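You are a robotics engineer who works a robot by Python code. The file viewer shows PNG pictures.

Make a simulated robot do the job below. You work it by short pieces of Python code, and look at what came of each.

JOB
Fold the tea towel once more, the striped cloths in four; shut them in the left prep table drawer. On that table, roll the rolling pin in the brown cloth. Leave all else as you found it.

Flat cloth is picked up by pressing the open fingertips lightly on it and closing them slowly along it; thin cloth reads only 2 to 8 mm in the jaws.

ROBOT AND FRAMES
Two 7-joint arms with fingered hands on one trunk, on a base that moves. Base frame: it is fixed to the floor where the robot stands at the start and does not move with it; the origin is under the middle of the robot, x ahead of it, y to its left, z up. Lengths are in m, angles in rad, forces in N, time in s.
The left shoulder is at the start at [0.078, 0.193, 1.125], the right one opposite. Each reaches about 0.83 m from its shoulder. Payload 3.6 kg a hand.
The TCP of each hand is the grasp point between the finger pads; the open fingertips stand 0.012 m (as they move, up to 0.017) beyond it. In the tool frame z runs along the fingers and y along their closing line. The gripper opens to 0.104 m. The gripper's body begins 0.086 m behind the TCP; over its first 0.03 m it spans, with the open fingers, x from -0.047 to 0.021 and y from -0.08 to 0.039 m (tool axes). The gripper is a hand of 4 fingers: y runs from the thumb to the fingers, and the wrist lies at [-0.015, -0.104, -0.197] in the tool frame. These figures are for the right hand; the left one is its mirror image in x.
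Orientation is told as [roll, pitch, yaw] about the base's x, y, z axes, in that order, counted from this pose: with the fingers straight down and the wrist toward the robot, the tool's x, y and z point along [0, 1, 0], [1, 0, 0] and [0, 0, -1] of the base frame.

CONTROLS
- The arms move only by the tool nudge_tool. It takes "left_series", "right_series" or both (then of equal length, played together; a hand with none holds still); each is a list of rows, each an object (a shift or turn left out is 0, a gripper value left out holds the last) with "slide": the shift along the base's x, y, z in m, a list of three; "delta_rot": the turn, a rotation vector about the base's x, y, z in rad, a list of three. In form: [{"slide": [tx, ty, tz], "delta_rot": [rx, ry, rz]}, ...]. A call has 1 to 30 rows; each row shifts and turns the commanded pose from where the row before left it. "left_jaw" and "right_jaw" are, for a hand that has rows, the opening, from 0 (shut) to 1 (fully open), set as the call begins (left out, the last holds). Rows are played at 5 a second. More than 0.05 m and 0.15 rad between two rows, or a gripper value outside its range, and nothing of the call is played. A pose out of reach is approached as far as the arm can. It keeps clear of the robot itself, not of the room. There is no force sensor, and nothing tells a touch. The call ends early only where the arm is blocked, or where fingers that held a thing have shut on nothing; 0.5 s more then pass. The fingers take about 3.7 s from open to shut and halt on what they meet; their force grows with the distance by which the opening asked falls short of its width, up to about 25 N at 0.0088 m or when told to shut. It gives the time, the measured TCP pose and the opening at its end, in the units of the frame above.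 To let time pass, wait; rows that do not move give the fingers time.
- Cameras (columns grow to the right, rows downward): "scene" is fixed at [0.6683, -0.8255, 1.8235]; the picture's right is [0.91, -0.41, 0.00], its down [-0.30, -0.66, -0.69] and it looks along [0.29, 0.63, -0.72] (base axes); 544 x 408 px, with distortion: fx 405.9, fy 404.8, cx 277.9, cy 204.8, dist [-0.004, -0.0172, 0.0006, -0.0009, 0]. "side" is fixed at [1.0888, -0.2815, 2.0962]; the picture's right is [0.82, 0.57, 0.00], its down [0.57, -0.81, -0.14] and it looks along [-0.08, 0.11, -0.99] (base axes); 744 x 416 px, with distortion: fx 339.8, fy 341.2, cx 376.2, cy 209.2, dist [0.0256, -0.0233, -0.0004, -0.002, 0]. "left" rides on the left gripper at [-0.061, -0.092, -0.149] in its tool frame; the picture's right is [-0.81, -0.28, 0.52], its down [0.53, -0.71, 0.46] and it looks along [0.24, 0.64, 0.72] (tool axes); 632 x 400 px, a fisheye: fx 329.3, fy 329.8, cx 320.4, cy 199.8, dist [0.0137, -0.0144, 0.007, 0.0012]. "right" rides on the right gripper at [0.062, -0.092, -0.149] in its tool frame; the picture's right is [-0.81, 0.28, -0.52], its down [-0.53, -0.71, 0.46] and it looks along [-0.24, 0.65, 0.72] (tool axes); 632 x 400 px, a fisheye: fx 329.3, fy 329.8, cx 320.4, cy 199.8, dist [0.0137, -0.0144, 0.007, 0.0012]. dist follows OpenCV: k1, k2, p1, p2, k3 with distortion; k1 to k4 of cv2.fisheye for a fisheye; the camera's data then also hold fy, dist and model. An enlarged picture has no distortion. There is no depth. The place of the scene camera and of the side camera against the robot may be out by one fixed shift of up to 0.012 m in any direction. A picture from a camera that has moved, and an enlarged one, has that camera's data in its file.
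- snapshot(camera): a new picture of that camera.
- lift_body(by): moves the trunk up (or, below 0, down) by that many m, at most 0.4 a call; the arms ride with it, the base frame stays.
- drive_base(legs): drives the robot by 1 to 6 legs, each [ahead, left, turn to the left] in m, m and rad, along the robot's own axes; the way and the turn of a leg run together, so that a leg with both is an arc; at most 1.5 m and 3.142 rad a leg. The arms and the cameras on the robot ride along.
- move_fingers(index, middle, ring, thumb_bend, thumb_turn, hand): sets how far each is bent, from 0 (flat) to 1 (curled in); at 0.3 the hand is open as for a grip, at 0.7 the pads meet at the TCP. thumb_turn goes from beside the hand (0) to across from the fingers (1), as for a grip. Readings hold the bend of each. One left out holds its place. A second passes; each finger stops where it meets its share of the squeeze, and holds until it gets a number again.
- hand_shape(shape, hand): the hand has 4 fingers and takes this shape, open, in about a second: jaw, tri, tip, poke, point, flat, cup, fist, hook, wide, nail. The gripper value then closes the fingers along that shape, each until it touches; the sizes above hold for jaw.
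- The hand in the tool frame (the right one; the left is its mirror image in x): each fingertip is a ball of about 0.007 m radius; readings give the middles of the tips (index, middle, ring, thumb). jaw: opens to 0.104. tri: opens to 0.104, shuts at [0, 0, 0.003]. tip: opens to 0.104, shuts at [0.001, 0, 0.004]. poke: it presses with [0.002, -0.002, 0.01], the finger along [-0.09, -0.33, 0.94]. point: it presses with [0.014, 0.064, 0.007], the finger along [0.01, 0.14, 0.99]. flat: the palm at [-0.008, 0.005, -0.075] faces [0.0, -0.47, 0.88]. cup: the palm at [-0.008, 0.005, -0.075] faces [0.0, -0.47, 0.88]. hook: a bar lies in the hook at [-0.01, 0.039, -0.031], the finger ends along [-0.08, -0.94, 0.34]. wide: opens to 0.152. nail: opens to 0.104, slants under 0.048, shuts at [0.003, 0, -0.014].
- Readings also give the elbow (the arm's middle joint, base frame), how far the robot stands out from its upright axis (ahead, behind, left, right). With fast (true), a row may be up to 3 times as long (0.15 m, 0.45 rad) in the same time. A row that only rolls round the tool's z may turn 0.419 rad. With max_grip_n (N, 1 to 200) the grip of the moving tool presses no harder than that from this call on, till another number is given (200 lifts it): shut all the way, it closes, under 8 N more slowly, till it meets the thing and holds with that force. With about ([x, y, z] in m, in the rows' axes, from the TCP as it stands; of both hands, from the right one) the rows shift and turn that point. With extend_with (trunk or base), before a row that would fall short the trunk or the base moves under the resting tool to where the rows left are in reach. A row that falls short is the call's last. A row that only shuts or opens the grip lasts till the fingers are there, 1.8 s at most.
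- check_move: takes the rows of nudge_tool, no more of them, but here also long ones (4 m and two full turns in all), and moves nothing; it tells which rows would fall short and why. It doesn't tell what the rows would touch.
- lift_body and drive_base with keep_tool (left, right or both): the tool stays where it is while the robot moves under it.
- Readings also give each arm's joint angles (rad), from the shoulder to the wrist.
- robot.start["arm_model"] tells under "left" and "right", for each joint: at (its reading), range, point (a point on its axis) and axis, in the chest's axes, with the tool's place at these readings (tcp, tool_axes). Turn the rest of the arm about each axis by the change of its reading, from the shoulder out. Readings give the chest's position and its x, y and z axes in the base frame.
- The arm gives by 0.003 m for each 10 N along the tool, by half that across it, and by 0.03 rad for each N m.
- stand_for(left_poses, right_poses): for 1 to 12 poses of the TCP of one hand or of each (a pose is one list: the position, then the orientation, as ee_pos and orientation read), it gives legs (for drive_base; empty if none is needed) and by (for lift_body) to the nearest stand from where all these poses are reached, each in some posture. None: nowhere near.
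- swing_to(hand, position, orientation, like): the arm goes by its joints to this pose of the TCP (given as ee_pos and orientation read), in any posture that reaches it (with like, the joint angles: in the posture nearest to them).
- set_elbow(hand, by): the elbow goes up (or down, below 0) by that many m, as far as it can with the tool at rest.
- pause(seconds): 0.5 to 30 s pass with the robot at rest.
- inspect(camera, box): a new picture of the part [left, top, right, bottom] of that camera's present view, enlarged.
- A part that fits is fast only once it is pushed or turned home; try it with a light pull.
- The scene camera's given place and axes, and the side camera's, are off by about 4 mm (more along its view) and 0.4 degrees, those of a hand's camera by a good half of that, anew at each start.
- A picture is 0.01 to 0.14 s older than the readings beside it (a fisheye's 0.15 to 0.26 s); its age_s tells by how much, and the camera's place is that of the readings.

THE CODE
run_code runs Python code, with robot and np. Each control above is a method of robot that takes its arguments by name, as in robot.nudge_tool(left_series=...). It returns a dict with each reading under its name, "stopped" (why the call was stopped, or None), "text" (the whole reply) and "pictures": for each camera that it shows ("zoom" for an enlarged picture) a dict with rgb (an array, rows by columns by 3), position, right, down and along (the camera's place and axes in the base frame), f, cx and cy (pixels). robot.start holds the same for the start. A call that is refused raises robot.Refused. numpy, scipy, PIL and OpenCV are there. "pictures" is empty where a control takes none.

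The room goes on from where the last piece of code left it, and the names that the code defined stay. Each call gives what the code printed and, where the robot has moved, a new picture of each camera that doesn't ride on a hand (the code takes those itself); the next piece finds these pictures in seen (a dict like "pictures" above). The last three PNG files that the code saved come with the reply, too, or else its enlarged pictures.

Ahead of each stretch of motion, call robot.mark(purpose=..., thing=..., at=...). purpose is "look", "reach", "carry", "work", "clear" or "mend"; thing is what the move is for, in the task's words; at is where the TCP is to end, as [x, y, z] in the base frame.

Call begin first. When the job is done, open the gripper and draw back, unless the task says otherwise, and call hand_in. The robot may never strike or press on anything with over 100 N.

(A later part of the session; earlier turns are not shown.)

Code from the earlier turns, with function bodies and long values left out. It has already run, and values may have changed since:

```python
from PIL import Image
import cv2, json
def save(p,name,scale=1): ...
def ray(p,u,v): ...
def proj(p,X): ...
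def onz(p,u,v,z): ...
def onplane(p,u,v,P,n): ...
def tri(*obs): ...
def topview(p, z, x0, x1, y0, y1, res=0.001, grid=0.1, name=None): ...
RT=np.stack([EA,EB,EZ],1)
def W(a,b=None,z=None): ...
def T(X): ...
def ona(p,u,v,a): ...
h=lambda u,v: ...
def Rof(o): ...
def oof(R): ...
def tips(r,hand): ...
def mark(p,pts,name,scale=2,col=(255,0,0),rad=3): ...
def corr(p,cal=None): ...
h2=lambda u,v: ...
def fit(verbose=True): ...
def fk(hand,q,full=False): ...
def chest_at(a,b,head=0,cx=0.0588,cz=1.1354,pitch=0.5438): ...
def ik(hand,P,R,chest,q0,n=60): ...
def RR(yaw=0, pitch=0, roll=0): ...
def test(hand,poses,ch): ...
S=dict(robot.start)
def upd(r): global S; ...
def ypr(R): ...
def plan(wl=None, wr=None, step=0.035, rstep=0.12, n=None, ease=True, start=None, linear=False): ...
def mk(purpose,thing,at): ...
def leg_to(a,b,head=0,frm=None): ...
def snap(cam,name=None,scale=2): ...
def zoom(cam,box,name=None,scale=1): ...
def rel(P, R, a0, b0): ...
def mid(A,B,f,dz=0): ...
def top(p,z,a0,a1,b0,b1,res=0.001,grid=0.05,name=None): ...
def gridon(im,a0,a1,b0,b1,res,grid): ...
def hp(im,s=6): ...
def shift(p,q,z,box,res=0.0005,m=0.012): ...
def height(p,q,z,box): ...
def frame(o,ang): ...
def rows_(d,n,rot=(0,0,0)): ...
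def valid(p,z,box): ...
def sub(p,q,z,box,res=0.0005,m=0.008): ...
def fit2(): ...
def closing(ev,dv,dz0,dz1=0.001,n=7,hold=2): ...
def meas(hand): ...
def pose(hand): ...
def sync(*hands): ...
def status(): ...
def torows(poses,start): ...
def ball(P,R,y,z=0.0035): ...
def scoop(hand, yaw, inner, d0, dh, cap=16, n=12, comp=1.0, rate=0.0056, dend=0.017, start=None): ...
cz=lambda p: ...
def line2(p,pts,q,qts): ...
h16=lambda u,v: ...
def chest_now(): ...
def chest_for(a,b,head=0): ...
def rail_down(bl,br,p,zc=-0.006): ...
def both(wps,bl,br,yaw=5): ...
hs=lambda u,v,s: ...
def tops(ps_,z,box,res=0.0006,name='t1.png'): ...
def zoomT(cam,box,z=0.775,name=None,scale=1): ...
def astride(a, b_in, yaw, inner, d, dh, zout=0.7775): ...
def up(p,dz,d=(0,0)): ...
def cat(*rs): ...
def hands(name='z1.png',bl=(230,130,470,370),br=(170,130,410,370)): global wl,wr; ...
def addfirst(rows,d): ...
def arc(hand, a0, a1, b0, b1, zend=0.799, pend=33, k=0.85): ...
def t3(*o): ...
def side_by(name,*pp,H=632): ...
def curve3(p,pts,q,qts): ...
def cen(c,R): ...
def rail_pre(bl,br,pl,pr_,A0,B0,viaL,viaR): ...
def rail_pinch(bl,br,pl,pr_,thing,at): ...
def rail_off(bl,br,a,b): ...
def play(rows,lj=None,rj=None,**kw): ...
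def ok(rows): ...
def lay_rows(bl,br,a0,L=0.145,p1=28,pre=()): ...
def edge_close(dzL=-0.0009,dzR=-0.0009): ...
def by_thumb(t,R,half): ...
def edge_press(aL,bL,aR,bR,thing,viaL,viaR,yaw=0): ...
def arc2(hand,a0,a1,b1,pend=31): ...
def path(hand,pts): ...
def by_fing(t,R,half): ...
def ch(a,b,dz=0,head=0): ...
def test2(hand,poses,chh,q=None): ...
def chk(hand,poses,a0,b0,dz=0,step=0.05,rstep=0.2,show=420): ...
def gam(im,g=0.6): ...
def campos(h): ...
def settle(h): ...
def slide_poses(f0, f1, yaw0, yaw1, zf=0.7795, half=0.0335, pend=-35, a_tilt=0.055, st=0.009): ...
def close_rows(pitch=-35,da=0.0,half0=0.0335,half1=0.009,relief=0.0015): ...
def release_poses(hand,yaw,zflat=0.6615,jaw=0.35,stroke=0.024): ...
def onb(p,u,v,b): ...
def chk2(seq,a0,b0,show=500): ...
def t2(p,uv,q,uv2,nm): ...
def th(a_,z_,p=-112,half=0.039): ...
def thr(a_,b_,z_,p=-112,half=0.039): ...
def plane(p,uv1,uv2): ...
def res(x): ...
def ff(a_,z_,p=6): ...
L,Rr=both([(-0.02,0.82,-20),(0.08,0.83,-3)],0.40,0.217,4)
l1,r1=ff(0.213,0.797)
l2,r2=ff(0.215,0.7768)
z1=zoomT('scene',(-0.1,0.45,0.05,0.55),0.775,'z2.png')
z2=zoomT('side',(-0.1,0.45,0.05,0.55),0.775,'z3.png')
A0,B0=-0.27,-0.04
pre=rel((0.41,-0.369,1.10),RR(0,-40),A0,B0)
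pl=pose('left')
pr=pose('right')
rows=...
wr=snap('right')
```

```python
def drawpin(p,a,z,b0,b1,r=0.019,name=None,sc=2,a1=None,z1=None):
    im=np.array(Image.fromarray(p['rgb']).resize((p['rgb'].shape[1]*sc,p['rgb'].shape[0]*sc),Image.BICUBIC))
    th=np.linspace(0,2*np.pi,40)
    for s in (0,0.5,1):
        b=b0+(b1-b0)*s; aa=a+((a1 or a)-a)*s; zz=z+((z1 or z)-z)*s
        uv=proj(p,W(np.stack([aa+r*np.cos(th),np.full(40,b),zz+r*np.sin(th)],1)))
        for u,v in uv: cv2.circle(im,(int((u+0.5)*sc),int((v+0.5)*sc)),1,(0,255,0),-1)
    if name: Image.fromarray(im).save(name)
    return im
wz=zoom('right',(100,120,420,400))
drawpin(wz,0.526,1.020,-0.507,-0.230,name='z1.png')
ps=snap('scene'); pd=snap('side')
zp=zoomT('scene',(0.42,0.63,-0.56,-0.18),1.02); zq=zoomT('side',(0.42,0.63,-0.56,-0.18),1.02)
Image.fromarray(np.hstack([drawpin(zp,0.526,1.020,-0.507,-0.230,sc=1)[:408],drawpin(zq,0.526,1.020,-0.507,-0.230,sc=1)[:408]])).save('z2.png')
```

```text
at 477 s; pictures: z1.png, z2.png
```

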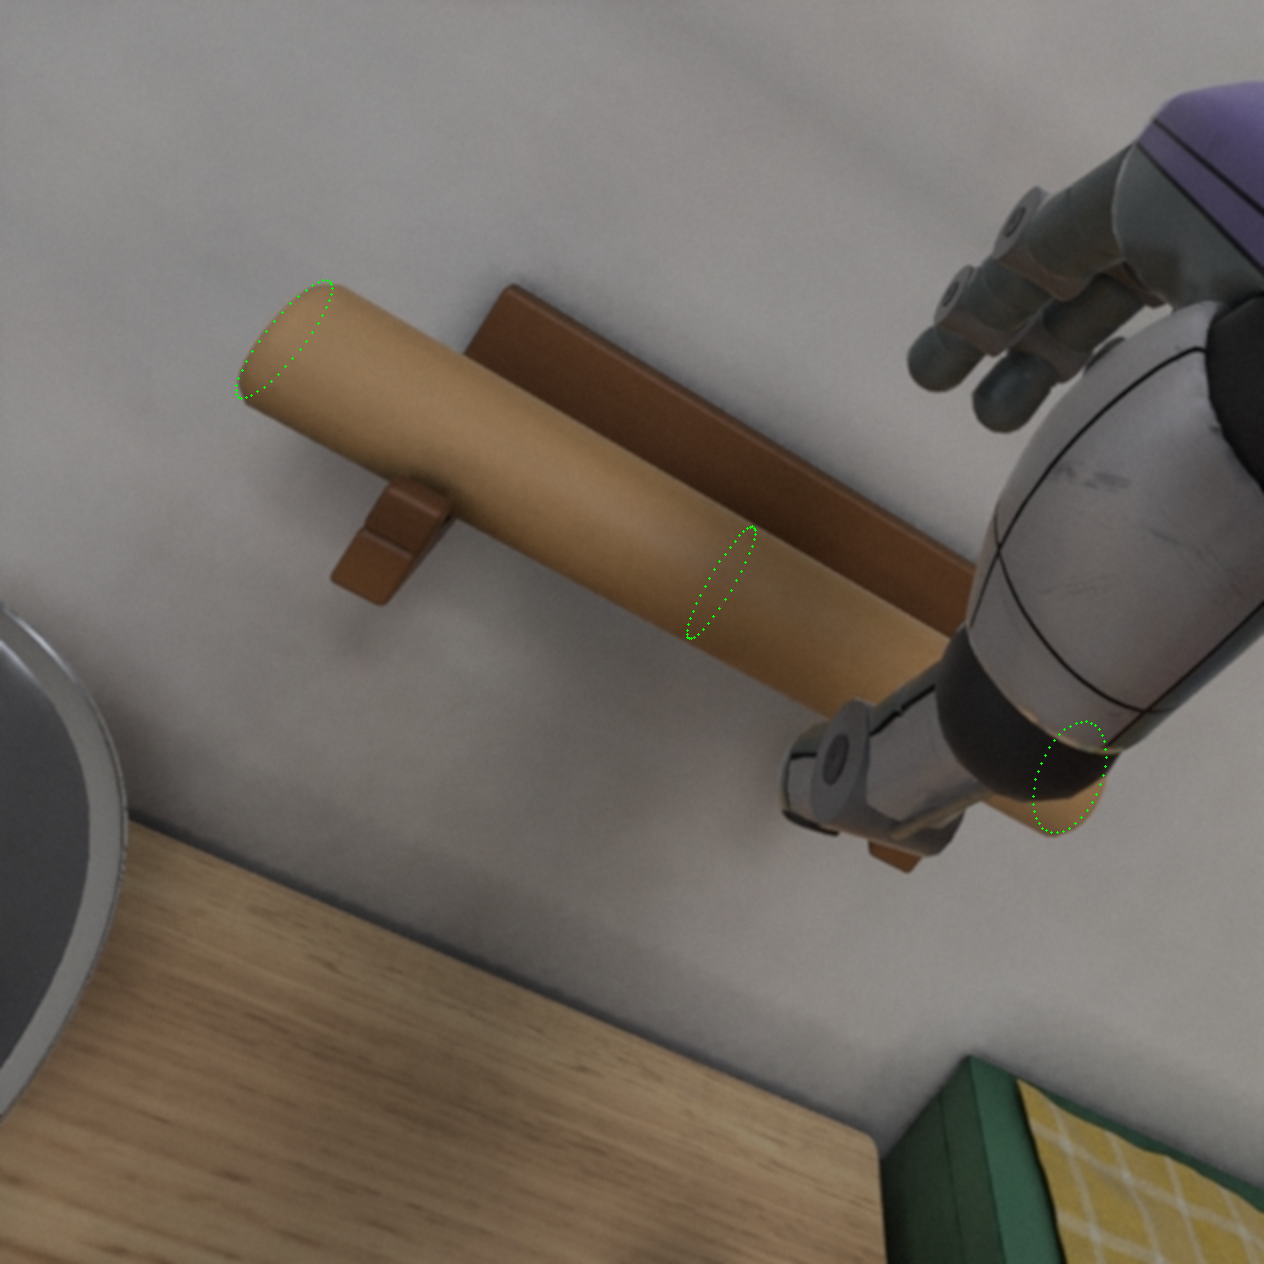

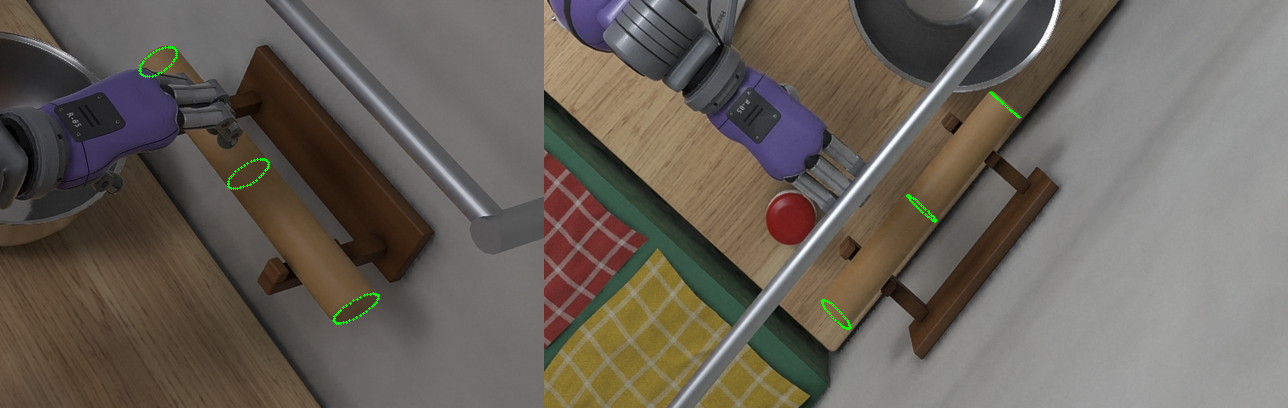

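```python
Rg=RR(0,-40); zt=RT.T@Rg@np.array([0,0,1.]); G=np.array([0.5262,-0.366,1.0198])+0.002*zt
rows=plan(None,[(G-0.05*zt,Rg),(G,Rg)],step=0.03)
mk('reach','rolling pin',G)
if ok(rows):
    r=play(rows)
    if not r.get('stopped'):
        r=play({'right':rows_((0,0,0),2)},rj=0.0)
status(); print(S['right_fingertips'])
wz=zoom('right',(180,130,450,400)); drawpin(wz,0.526,1.020,-0.507,-0.230,name='z1.png',sc=1)
zp=zoomT('scene',(0.42,0.63,-0.56,-0.18),1.02,'z2.png')
```

```text
left [0.2453 0.0777 0.8897] [ -3. -15.   0.] dev mm [-0.4  0.9  0.1] w 0.0648 q [ 0.92  0.56 -0.61  2.25  0.14 -1.5   0.76] tips y [39, 38, 39, -39]
right [ 0.5275 -0.3653  1.0193] [  0.2 -40.1   0. ] dev mm [-0.   0.7  1. ] w 0.0301 q [ 1.4   0.41 -0.13  1.14  0.5  -0.68 -0.09] tips y [21, 22, 22, -24]
base [-0.2637 -0.0416] 0.005 chest z 1.168 t 481.4
[[0.0072, 0.0207, 0.0042], [-0.0104, 0.0224, 0.0029], [-0.0273, 0.0217, -0.0002], [0.0011, -0.024, 0.0026]]
at 481 s; pictures: scene, side, z1.png, z2.png
```

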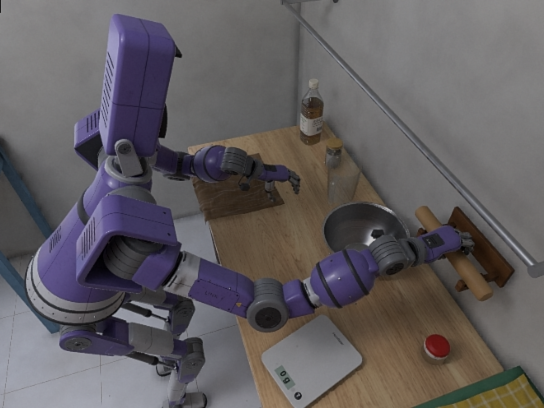

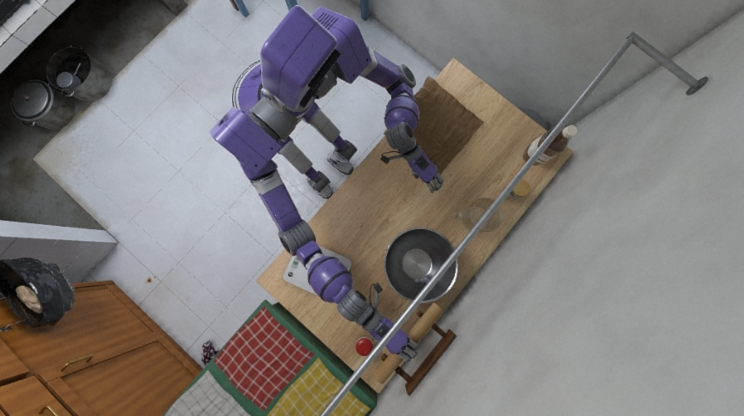

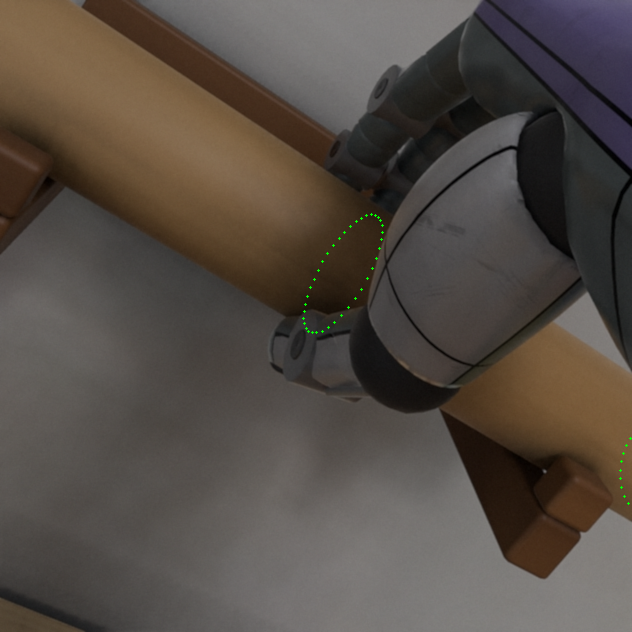

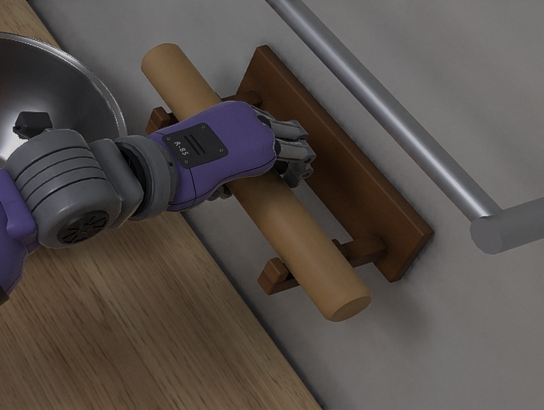

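```python
A1,B1=-0.36,0.305
pr=pose('right'); pl=pose('left')
endR=rel((0.11,0.26,0.95),RR(0,-8),A1,B1); endL=rel((0.10,0.57,0.89),RR(-5,-18),A1,B1); print(endR[0],endL[0])
mid=lambda s:(pl[0]+(endL[0]-pl[0])*s,pl[1])
rows=plan([mid(0.03),mid(0.1),mid(0.45),endL],[up(pr,0.022),(pr[0]+[-0.008,0,0.048],pr[1]),((0.40,-0.31,1.06),RR(0,-32)),endR],step=0.03)
mk('carry','rolling pin',(0.095,0.305,0.79))
if ok(rows): r=play(rows)
status(); print(S['right_fingertips'])
wr=snap('right'); Image.fromarray(wr['rgb']).resize((1264,800)).save('z1.png')
```

```text
[ 0.2065 -0.0842  0.95  ] [0.195  0.2257 0.89  ]
left [0.1944 0.2269 0.8898] [ -4.8 -17.9   0.1] dev mm [-0.6  1.2 -0.2] w 0.0648 q [ 0.32  1.1  -0.05  2.39  0.43 -0.99  0.8 ] tips y [39, 38, 39, -39]
right [ 0.2059 -0.0833  0.9508] [ 0.2 -7.8 -0.1] dev mm [-0.6  1.   0.8] w 0.0295 q [ 1.21  0.3  -0.78  2.29  0.17 -2.01  0.89] tips y [21, 22, 23, -24]
base [-0.2637 -0.0416] 0.005 chest z 1.168 t 486.6
[[0.0072, 0.0207, 0.0042], [-0.0113, 0.022, 0.0031], [-0.0277, 0.023, -0.0005], [0.0009, -0.0236, 0.0029]]
at 487 s; pictures: scene, side, z1.png
```

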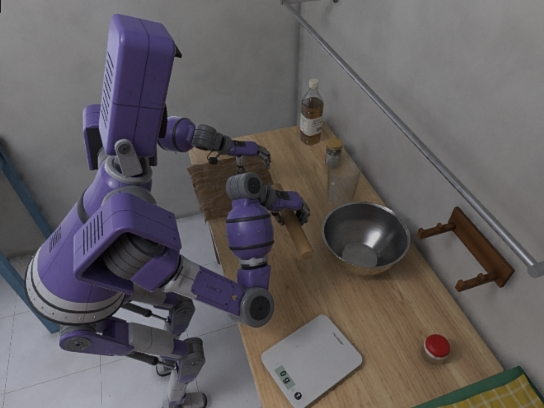

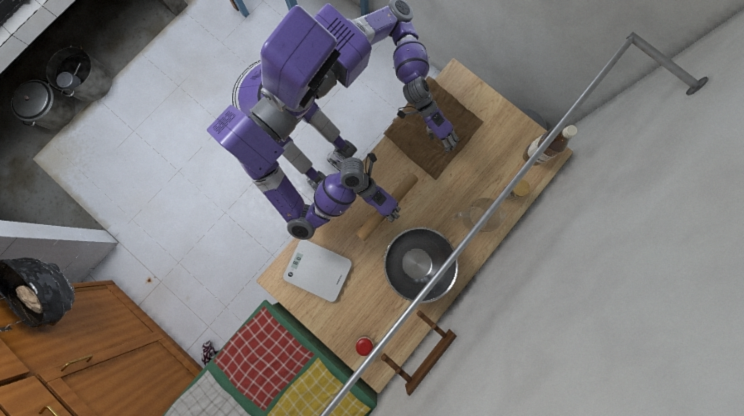

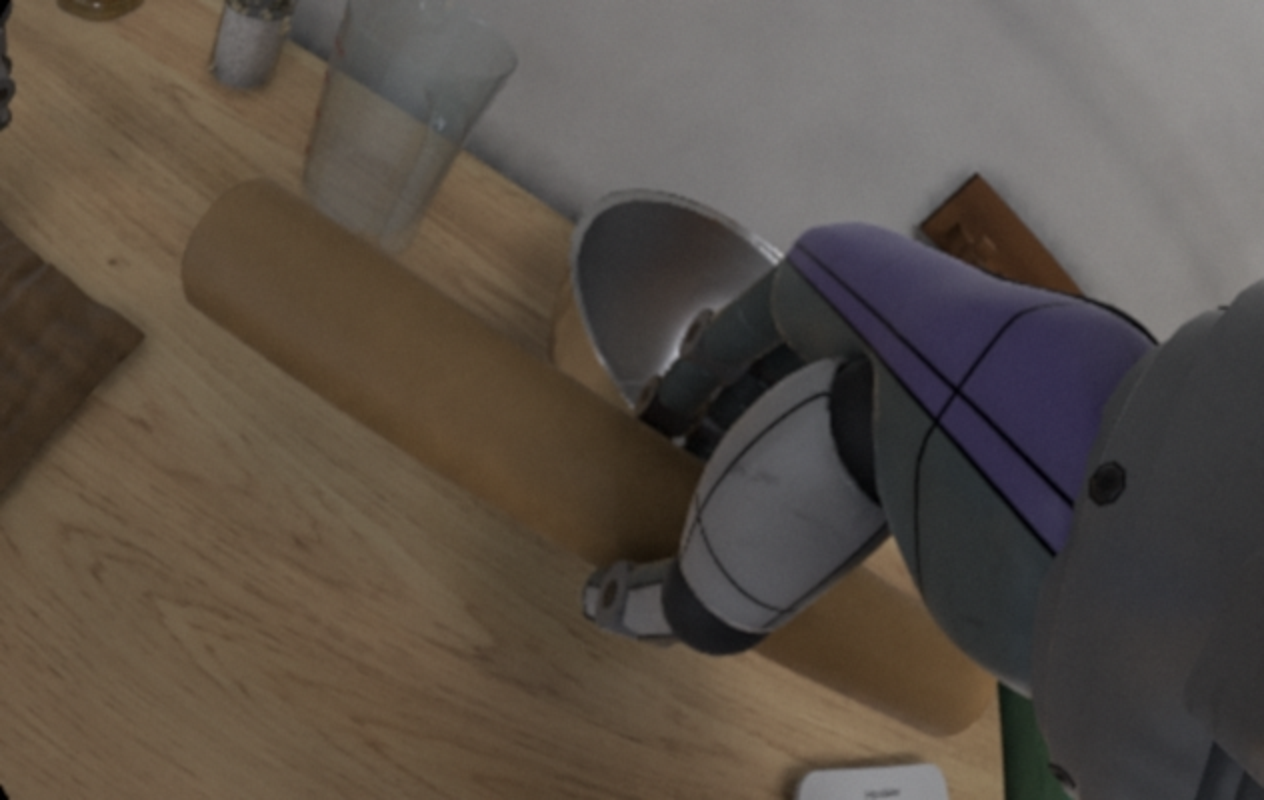

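```python
r=upd(robot.drive_base(legs=[leg_to(A1,B1)])); sync(); print(r.get('stopped'))
status(); print(S['right_fingertips'])
ps=snap('scene'); pd=snap('side')
P,R=meas('right')
zp=zoomT('scene',(0.0,0.22,0.08,0.45),0.95); zq=zoomT('side',(0.0,0.22,0.08,0.45),0.95)
wr=snap('right'); wl=snap('left')
c=P+RT.T@R@np.array([-0.0025,0,-0.004]); print(c)
A=[drawpin(p,c[0],c[2],c[1]-0.1385,c[1]+0.1385,sc=2) for p in (zp,zq,wr,wl)]
Image.fromarray(np.hstack([A[0][:816,:],A[1][:816,200:1100]])).save('z1.png'); Image.fromarray(A[2]).save('z2.png'); Image.fromarray(A[3]).save('z3.png')
```

```text
None
left [0.0986 0.574  0.8898] [ -4.8 -17.9   0.1] dev mm [0. 0. 0.] w 0.0648 q [ 0.32  1.1  -0.06  2.39  0.43 -0.99  0.8 ] tips y [39, 38, 39, -39]
right [0.1095 0.264  0.9508] [ 0.2 -7.8 -0.1] dev mm [0. 0. 0.] w 0.0295 q [ 1.21  0.3  -0.78  2.29  0.17 -2.01  0.89] tips y [21, 22, 23, -24]
base [-0.359   0.3071] 0.004 chest z 1.168 t 490.4
[[0.0072, 0.0207, 0.0042], [-0.0113, 0.022, 0.0031], [-0.0277, 0.023, -0.0005], [0.0009, -0.0236, 0.0029]]
[0.109  0.2615 0.9548]
at 490 s; pictures: scene, side, z1.png, z2.png, z3.png
```

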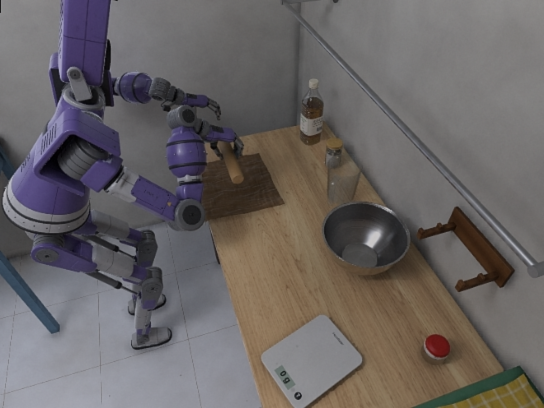

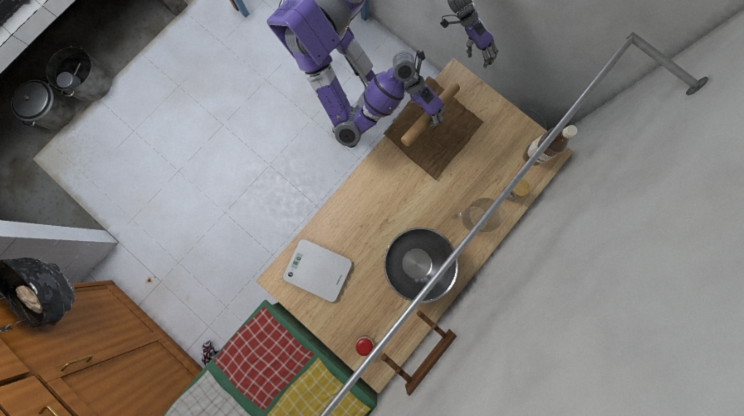

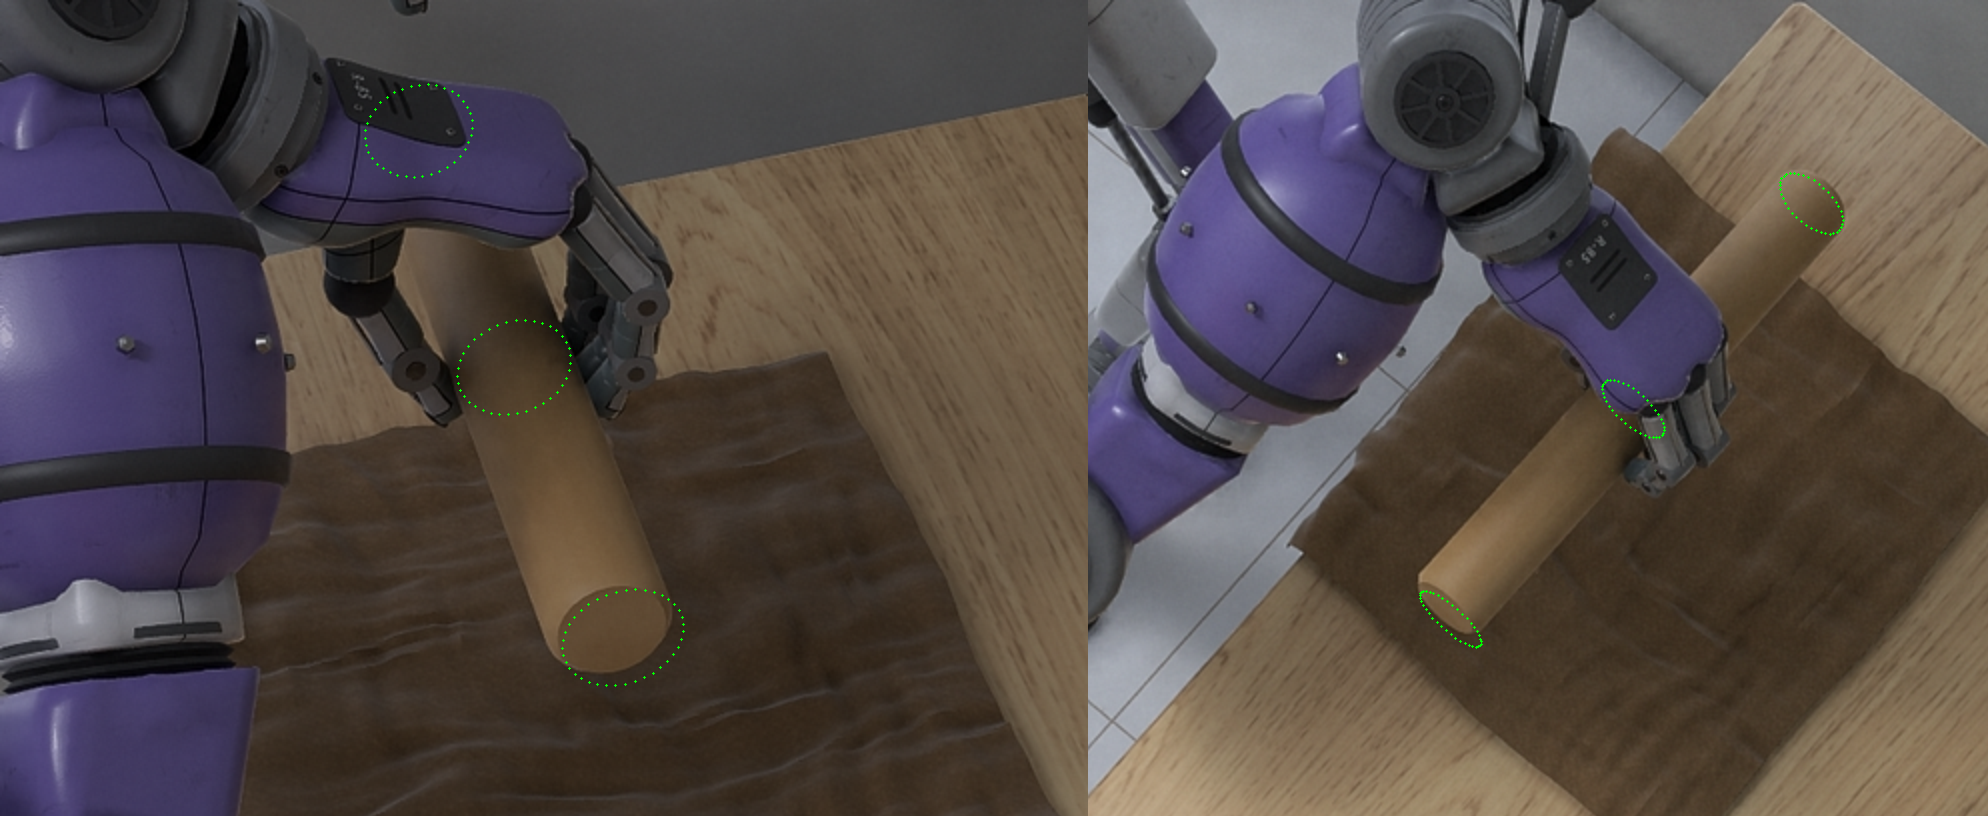

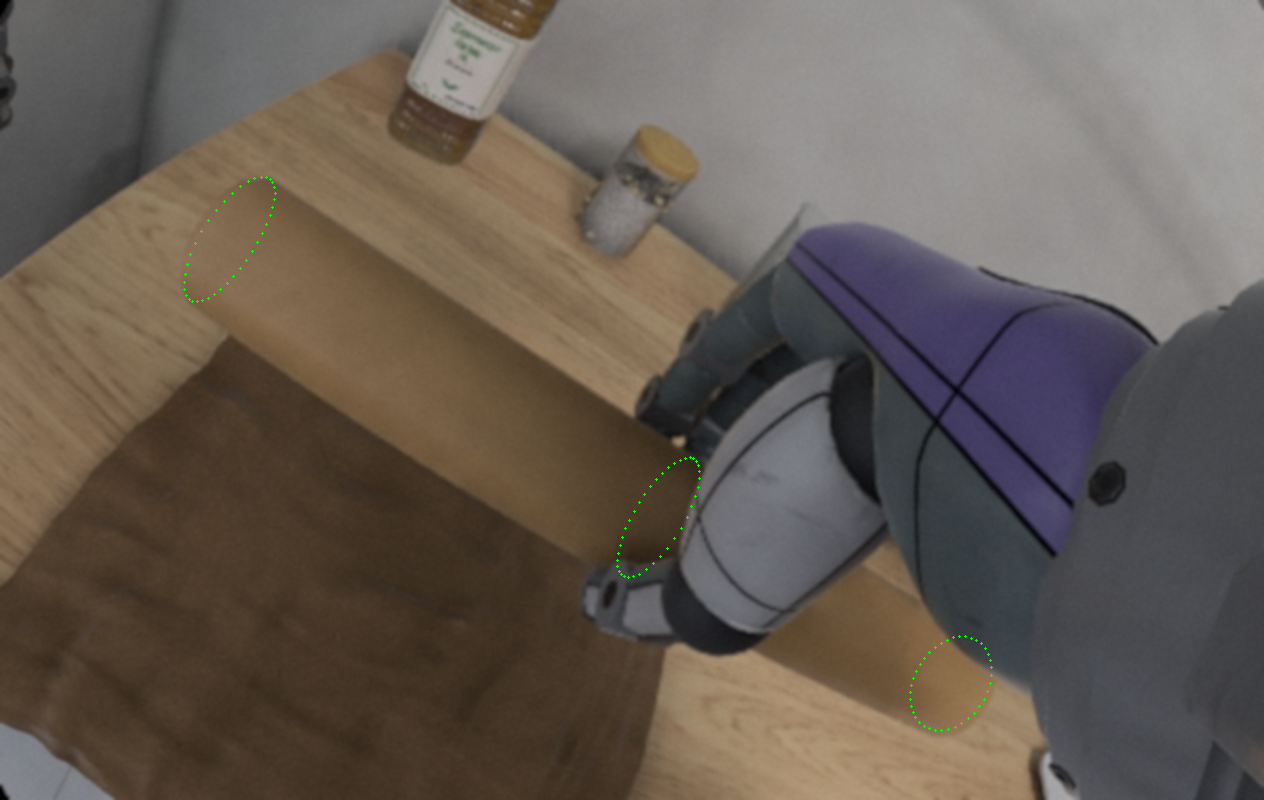

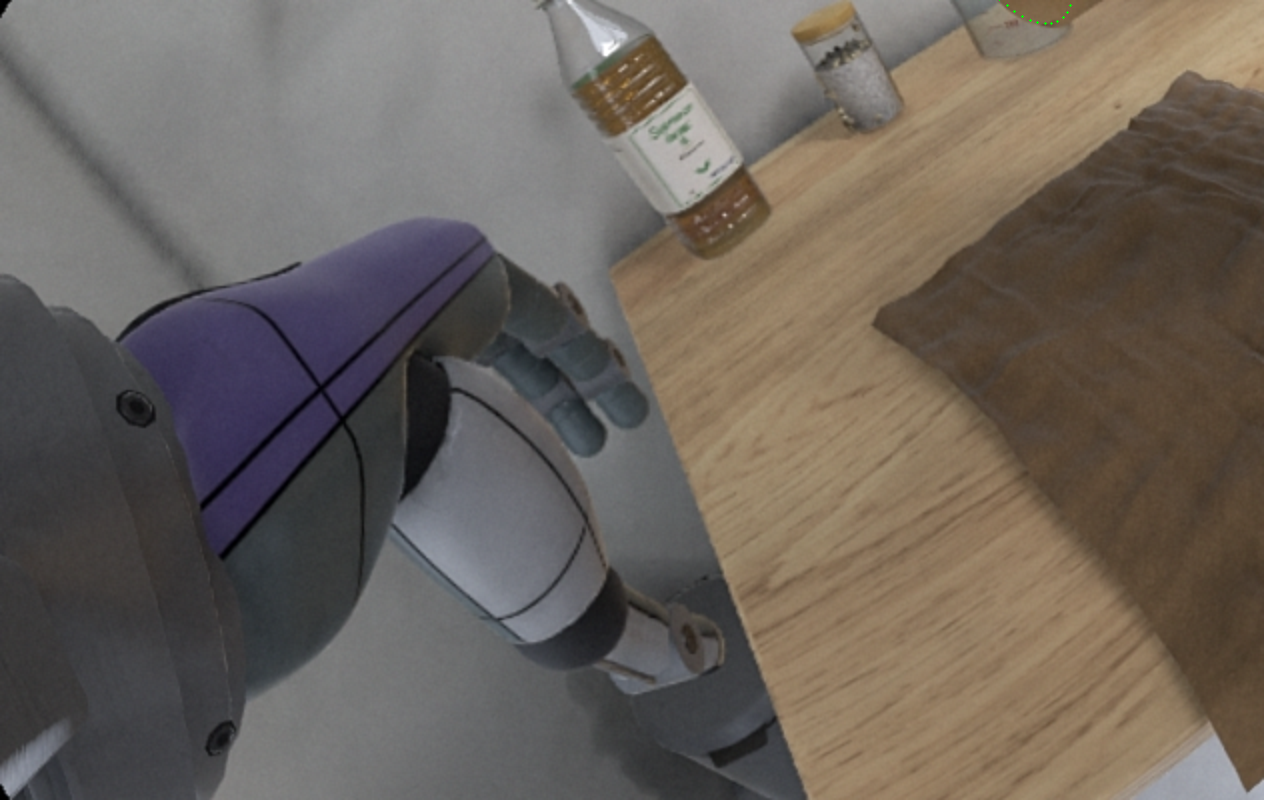

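```python
z1=zoomT('scene',(-0.1,0.35,0.08,0.52),0.775); z2=zoomT('side',(-0.1,0.35,0.08,0.52),0.775)
tops([z2,wl,wr],0.773,(-0.08,0.32,0.10,0.52),0.00066)
tops([z1],0.773,(-0.08,0.32,0.10,0.52),0.0006,'t2.png')
```

```text
at 490 s; pictures: t1.png, t2.png
```

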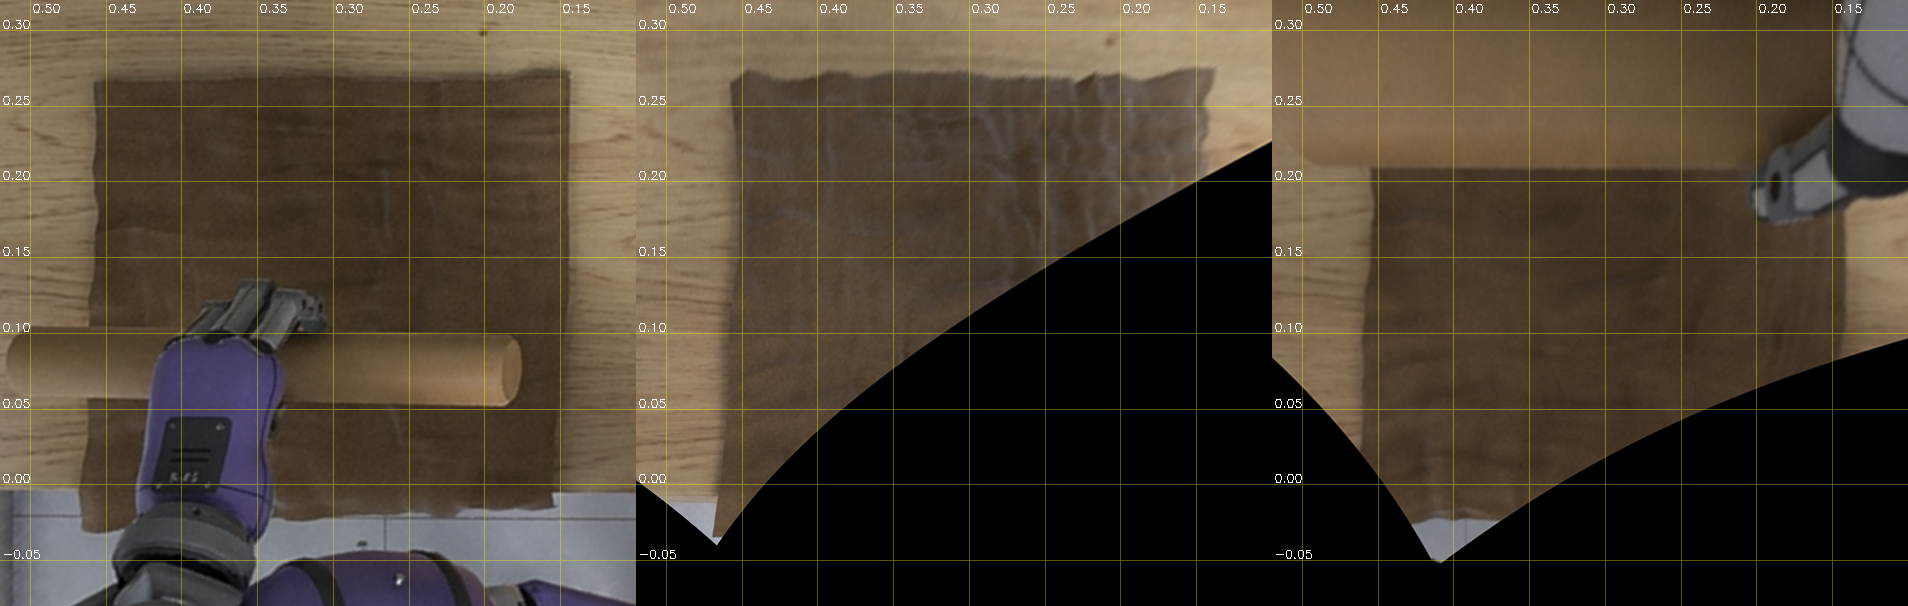

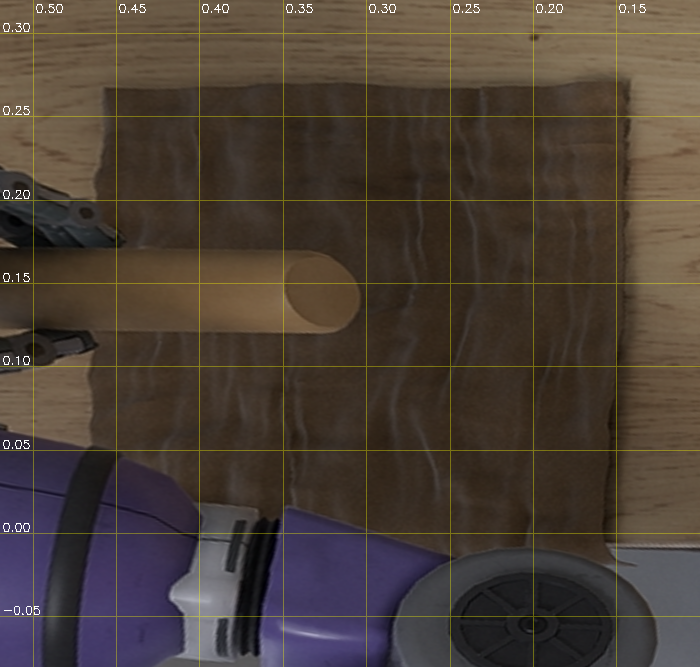

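```python
Rp=RR(-0.6,0); Pp=np.array([0.082,0.306,0.7912])-RT.T@Rp@np.array([-0.0015,-0.001,-0.005])-np.array([0,0.0008,0.0008]); print(Pp)
rows=plan(None,[(Pp+[0.003,-0.004,0.05],RR(-0.5,-1)),(Pp+[0,0,0.008],Rp)],step=0.03)
rows['right']+=rows_((0,0,-0.005),1)+rows_((0,0,-0.003),1)
mk('carry','rolling pin',Pp)
if ok(rows): r=play(rows)
status(); print(S['right_fingertips'])
wr=snap('right'); zp=zoomT('scene',(-0.03,0.22,0.10,0.48),0.79)
drawpin(zp,0.082,0.7912,0.306-0.1385,0.306+0.1385,name='z1.png'); drawpin(wr,0.082,0.7912,0.306-0.1385,0.306+0.1385,name='z2.png')
```

```text
[0.083  0.3067 0.7854]
left [0.0985 0.5744 0.8898] [ -4.8 -18.    0.1] dev mm [-0.   0.5  0. ] w 0.0648 q [ 0.32  1.1  -0.06  2.39  0.43 -1.    0.8 ] tips y [39, 38, 39, -39]
right [0.0829 0.3074 0.7858] [-0.3 -0.2  0.1] dev mm [-0.1  0.7  0.4] w 0.0291 q [ 0.96  0.3  -0.99  2.03 -0.01 -1.68  1.02] tips y [23, 22, 22, -24]
base [-0.359   0.3073] 0.004 chest z 1.1677 t 492.6
[[0.0041, 0.0226, 0.0042], [-0.0113, 0.022, 0.0031], [-0.0261, 0.0222, -0.0006], [0.0009, -0.0236, 0.0029]]
at 493 s; pictures: scene, side, z1.png, z2.png
```

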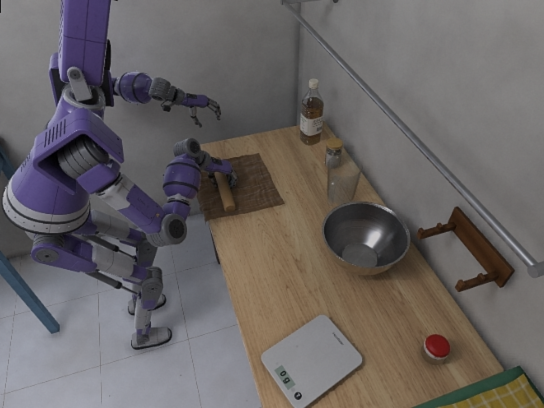

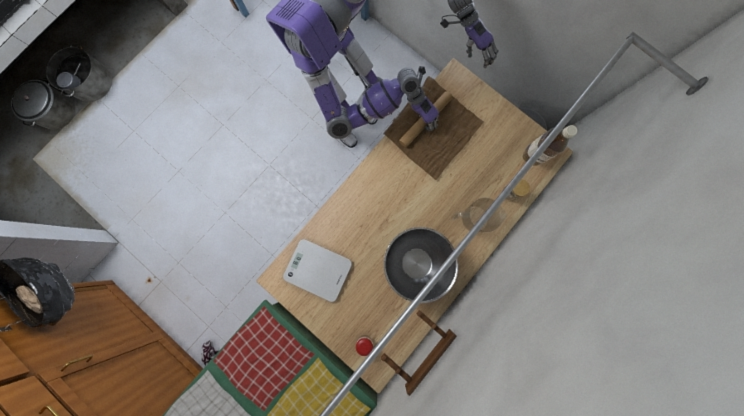

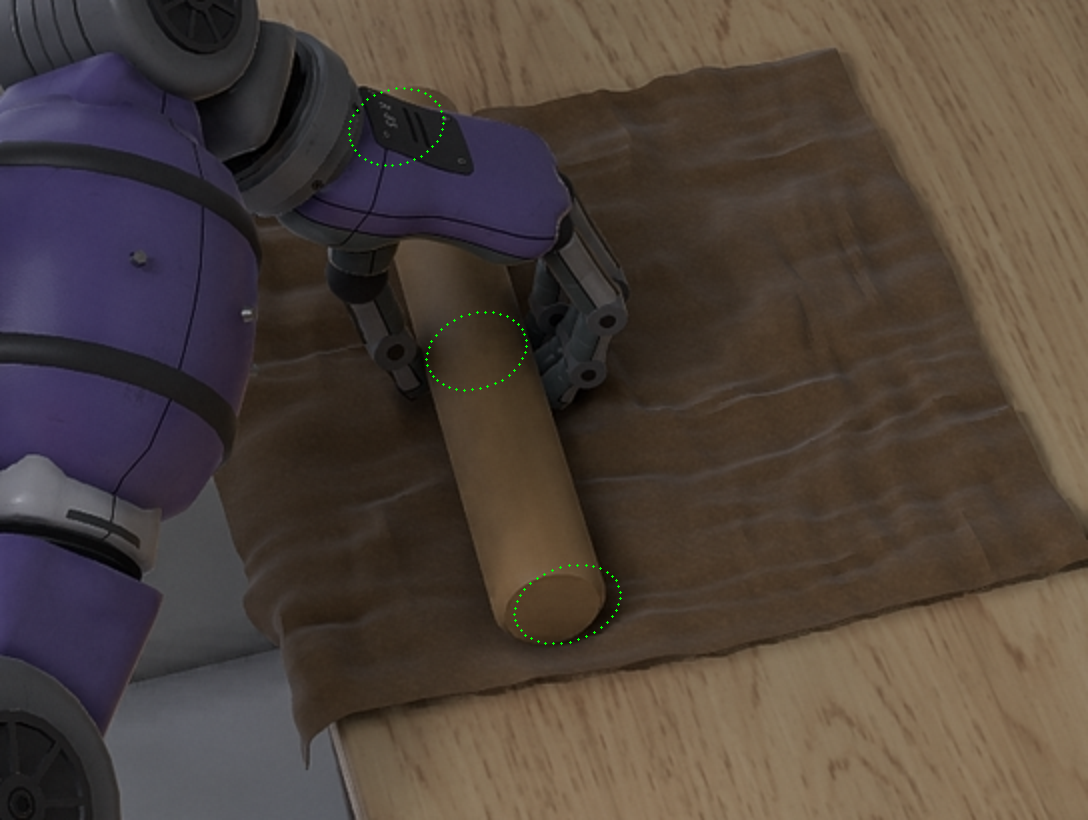

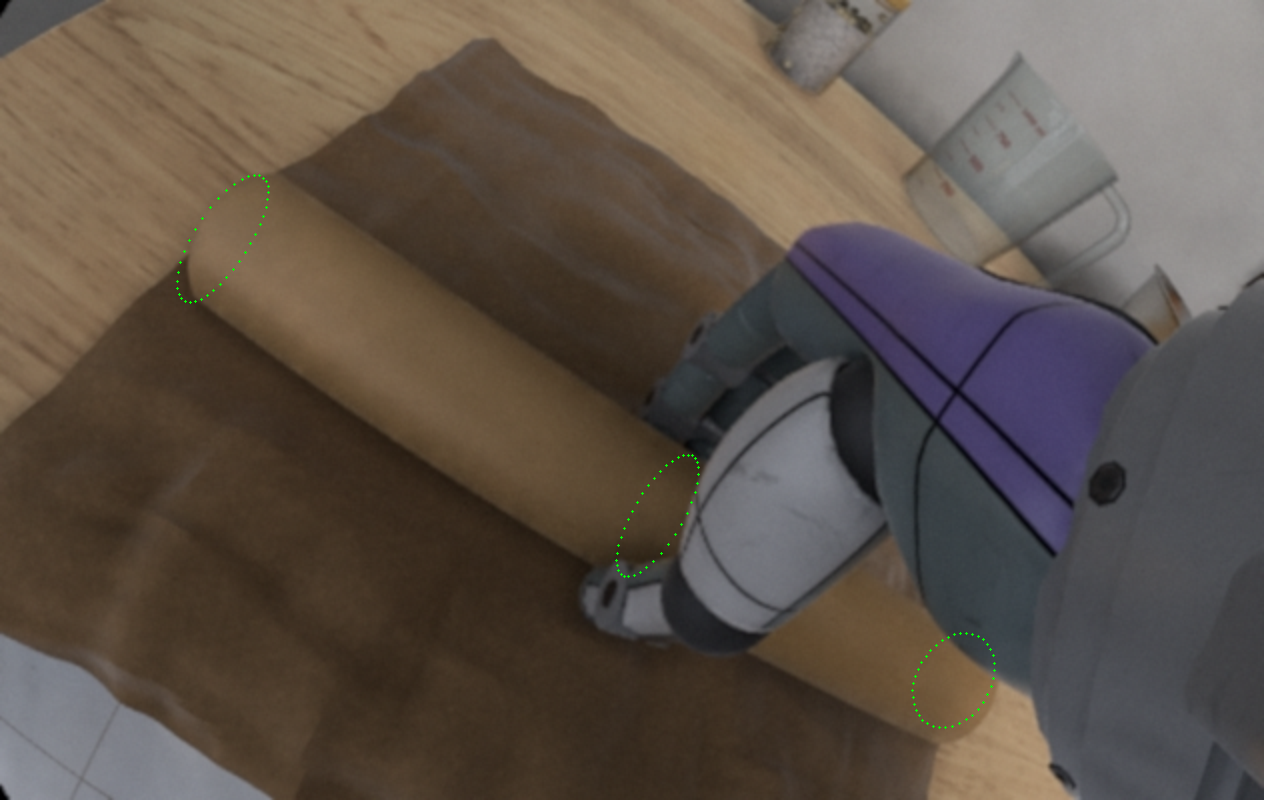

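```python
BL,BR,YW=0.395,0.225,4; H5=0.0335
pr=pose('right'); pl=pose('left')
th=lambda a_,z_,p=-50,h=H5:(by_thumb((a_,BL,z_),RR(-YW-1,p),h),by_thumb((a_,BR,z_),RR(YW-1,p),h))
l9,r9=th(-0.05,0.740)
wlp=[(pl[0]+[0.005,-0.015,-0.02],RR(-5,-19)),((0.06,0.505,0.828),RR(-5,-28)),((-0.022,0.43,0.806),RR(-5,-44)),l9]
wrp=[up(pr,0.042),((0.035,0.268,0.832),RR(1,-20)),((-0.022,0.235,0.806),RR(3,-43)),r9]
rows=plan(wlp,wrp,step=0.03)
print(len(rows['left']))
if ok(rows):
    mk('clear','rolling pin',up(pr,0.042)[0])
    r=play({'right':rows_((0,0,0.0004),4)},rj=0.5)
    status()
    zp=zoomT('scene',(-0.03,0.22,0.10,0.48),0.79); drawpin(zp,0.082,0.7912,0.306-0.1385,0.306+0.1385,name='z1.png')
```

```text
13
left [0.0984 0.5745 0.8898] [ -4.8 -18.    0.1] dev mm [-0.2  0.6  0. ] w 0.0648 q [ 0.32  1.1  -0.06  2.39  0.43 -1.    0.8 ] tips y [39, 38, 39, -39]
right [0.0829 0.3074 0.7859] [-0.3 -0.2  0. ] dev mm [-0.1  0.7  0.1] w 0.0515 q [ 0.96  0.3  -0.99  2.03 -0.01 -1.68  1.02] tips y [33, 33, 33, -34]
base [-0.359   0.3073] 0.004 chest z 1.1677 t 494.6
at 495 s; pictures: scene, side, z1.png
```

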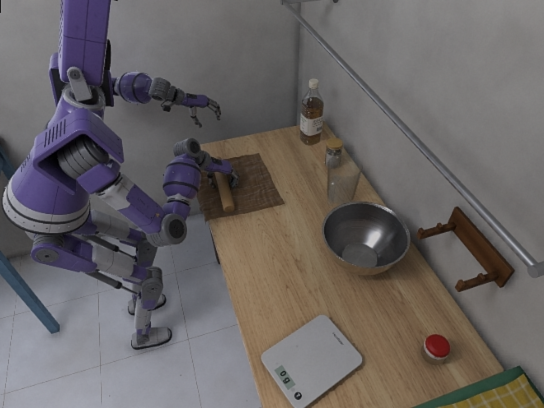

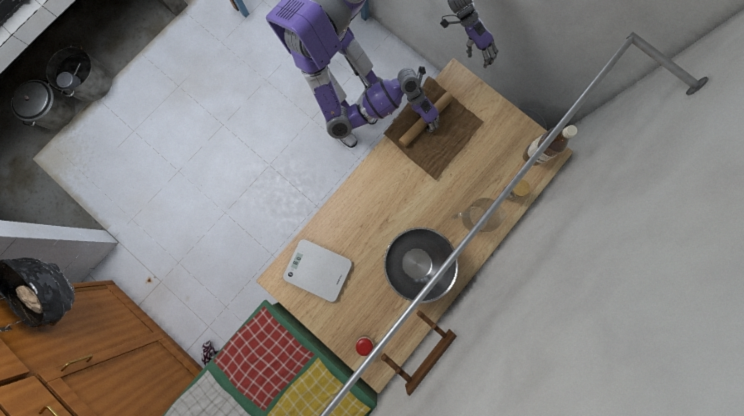

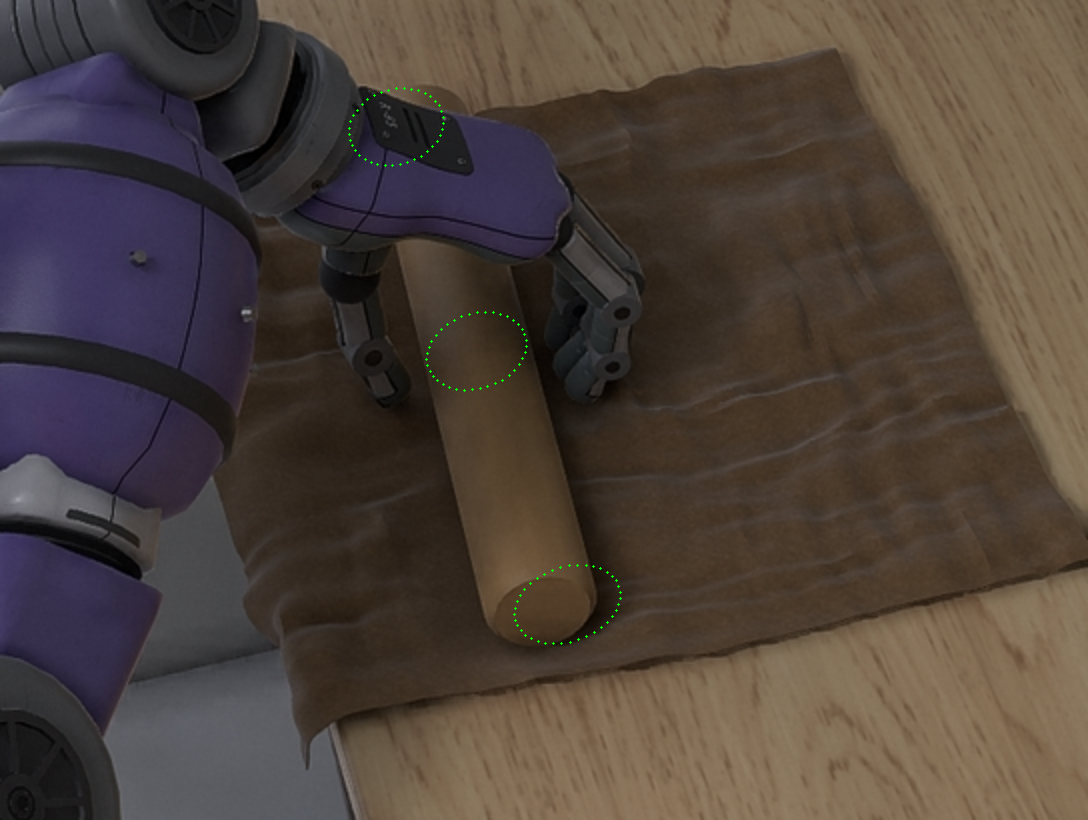

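```python
rows=plan(wlp,wrp,step=0.03)
mk('reach','brown cloth',r9[0])
if ok(rows): r=play(rows,lj=0.5)
status()
ps=snap('scene'); pd=snap('side')
hands('z1.png')
zp=zoomT('scene',(-0.08,0.18,0.10,0.48),0.78,'z2.png',2); zq=zoomT('side',(-0.08,0.30,0.10,0.50),0.78)
tops([zq,wl,wr],0.773,(-0.08,0.20,0.10,0.52),0.00066)
```

```text
left [-0.0315  0.3934  0.7678] [ -4.8 -49.9  -0. ] dev mm [-0.7  0.1  0.2] w 0.0518 q [-0.18  0.37 -0.55  2.08 -1.94 -0.61  1.93] tips y [33, 33, 34, -35]
right [-0.031   0.2265  0.7681] [  3.2 -50.1   0.1] dev mm [-0.3  0.5  0.5] w 0.0515 q [ 0.54  0.74 -1.47  2.07 -1.45 -1.41  1.8 ] tips y [33, 33, 33, -34]
base [-0.359   0.3073] 0.004 chest z 1.1687 t 498.1
at 498 s; pictures: scene, side, z1.png, z2.png, t1.png
```

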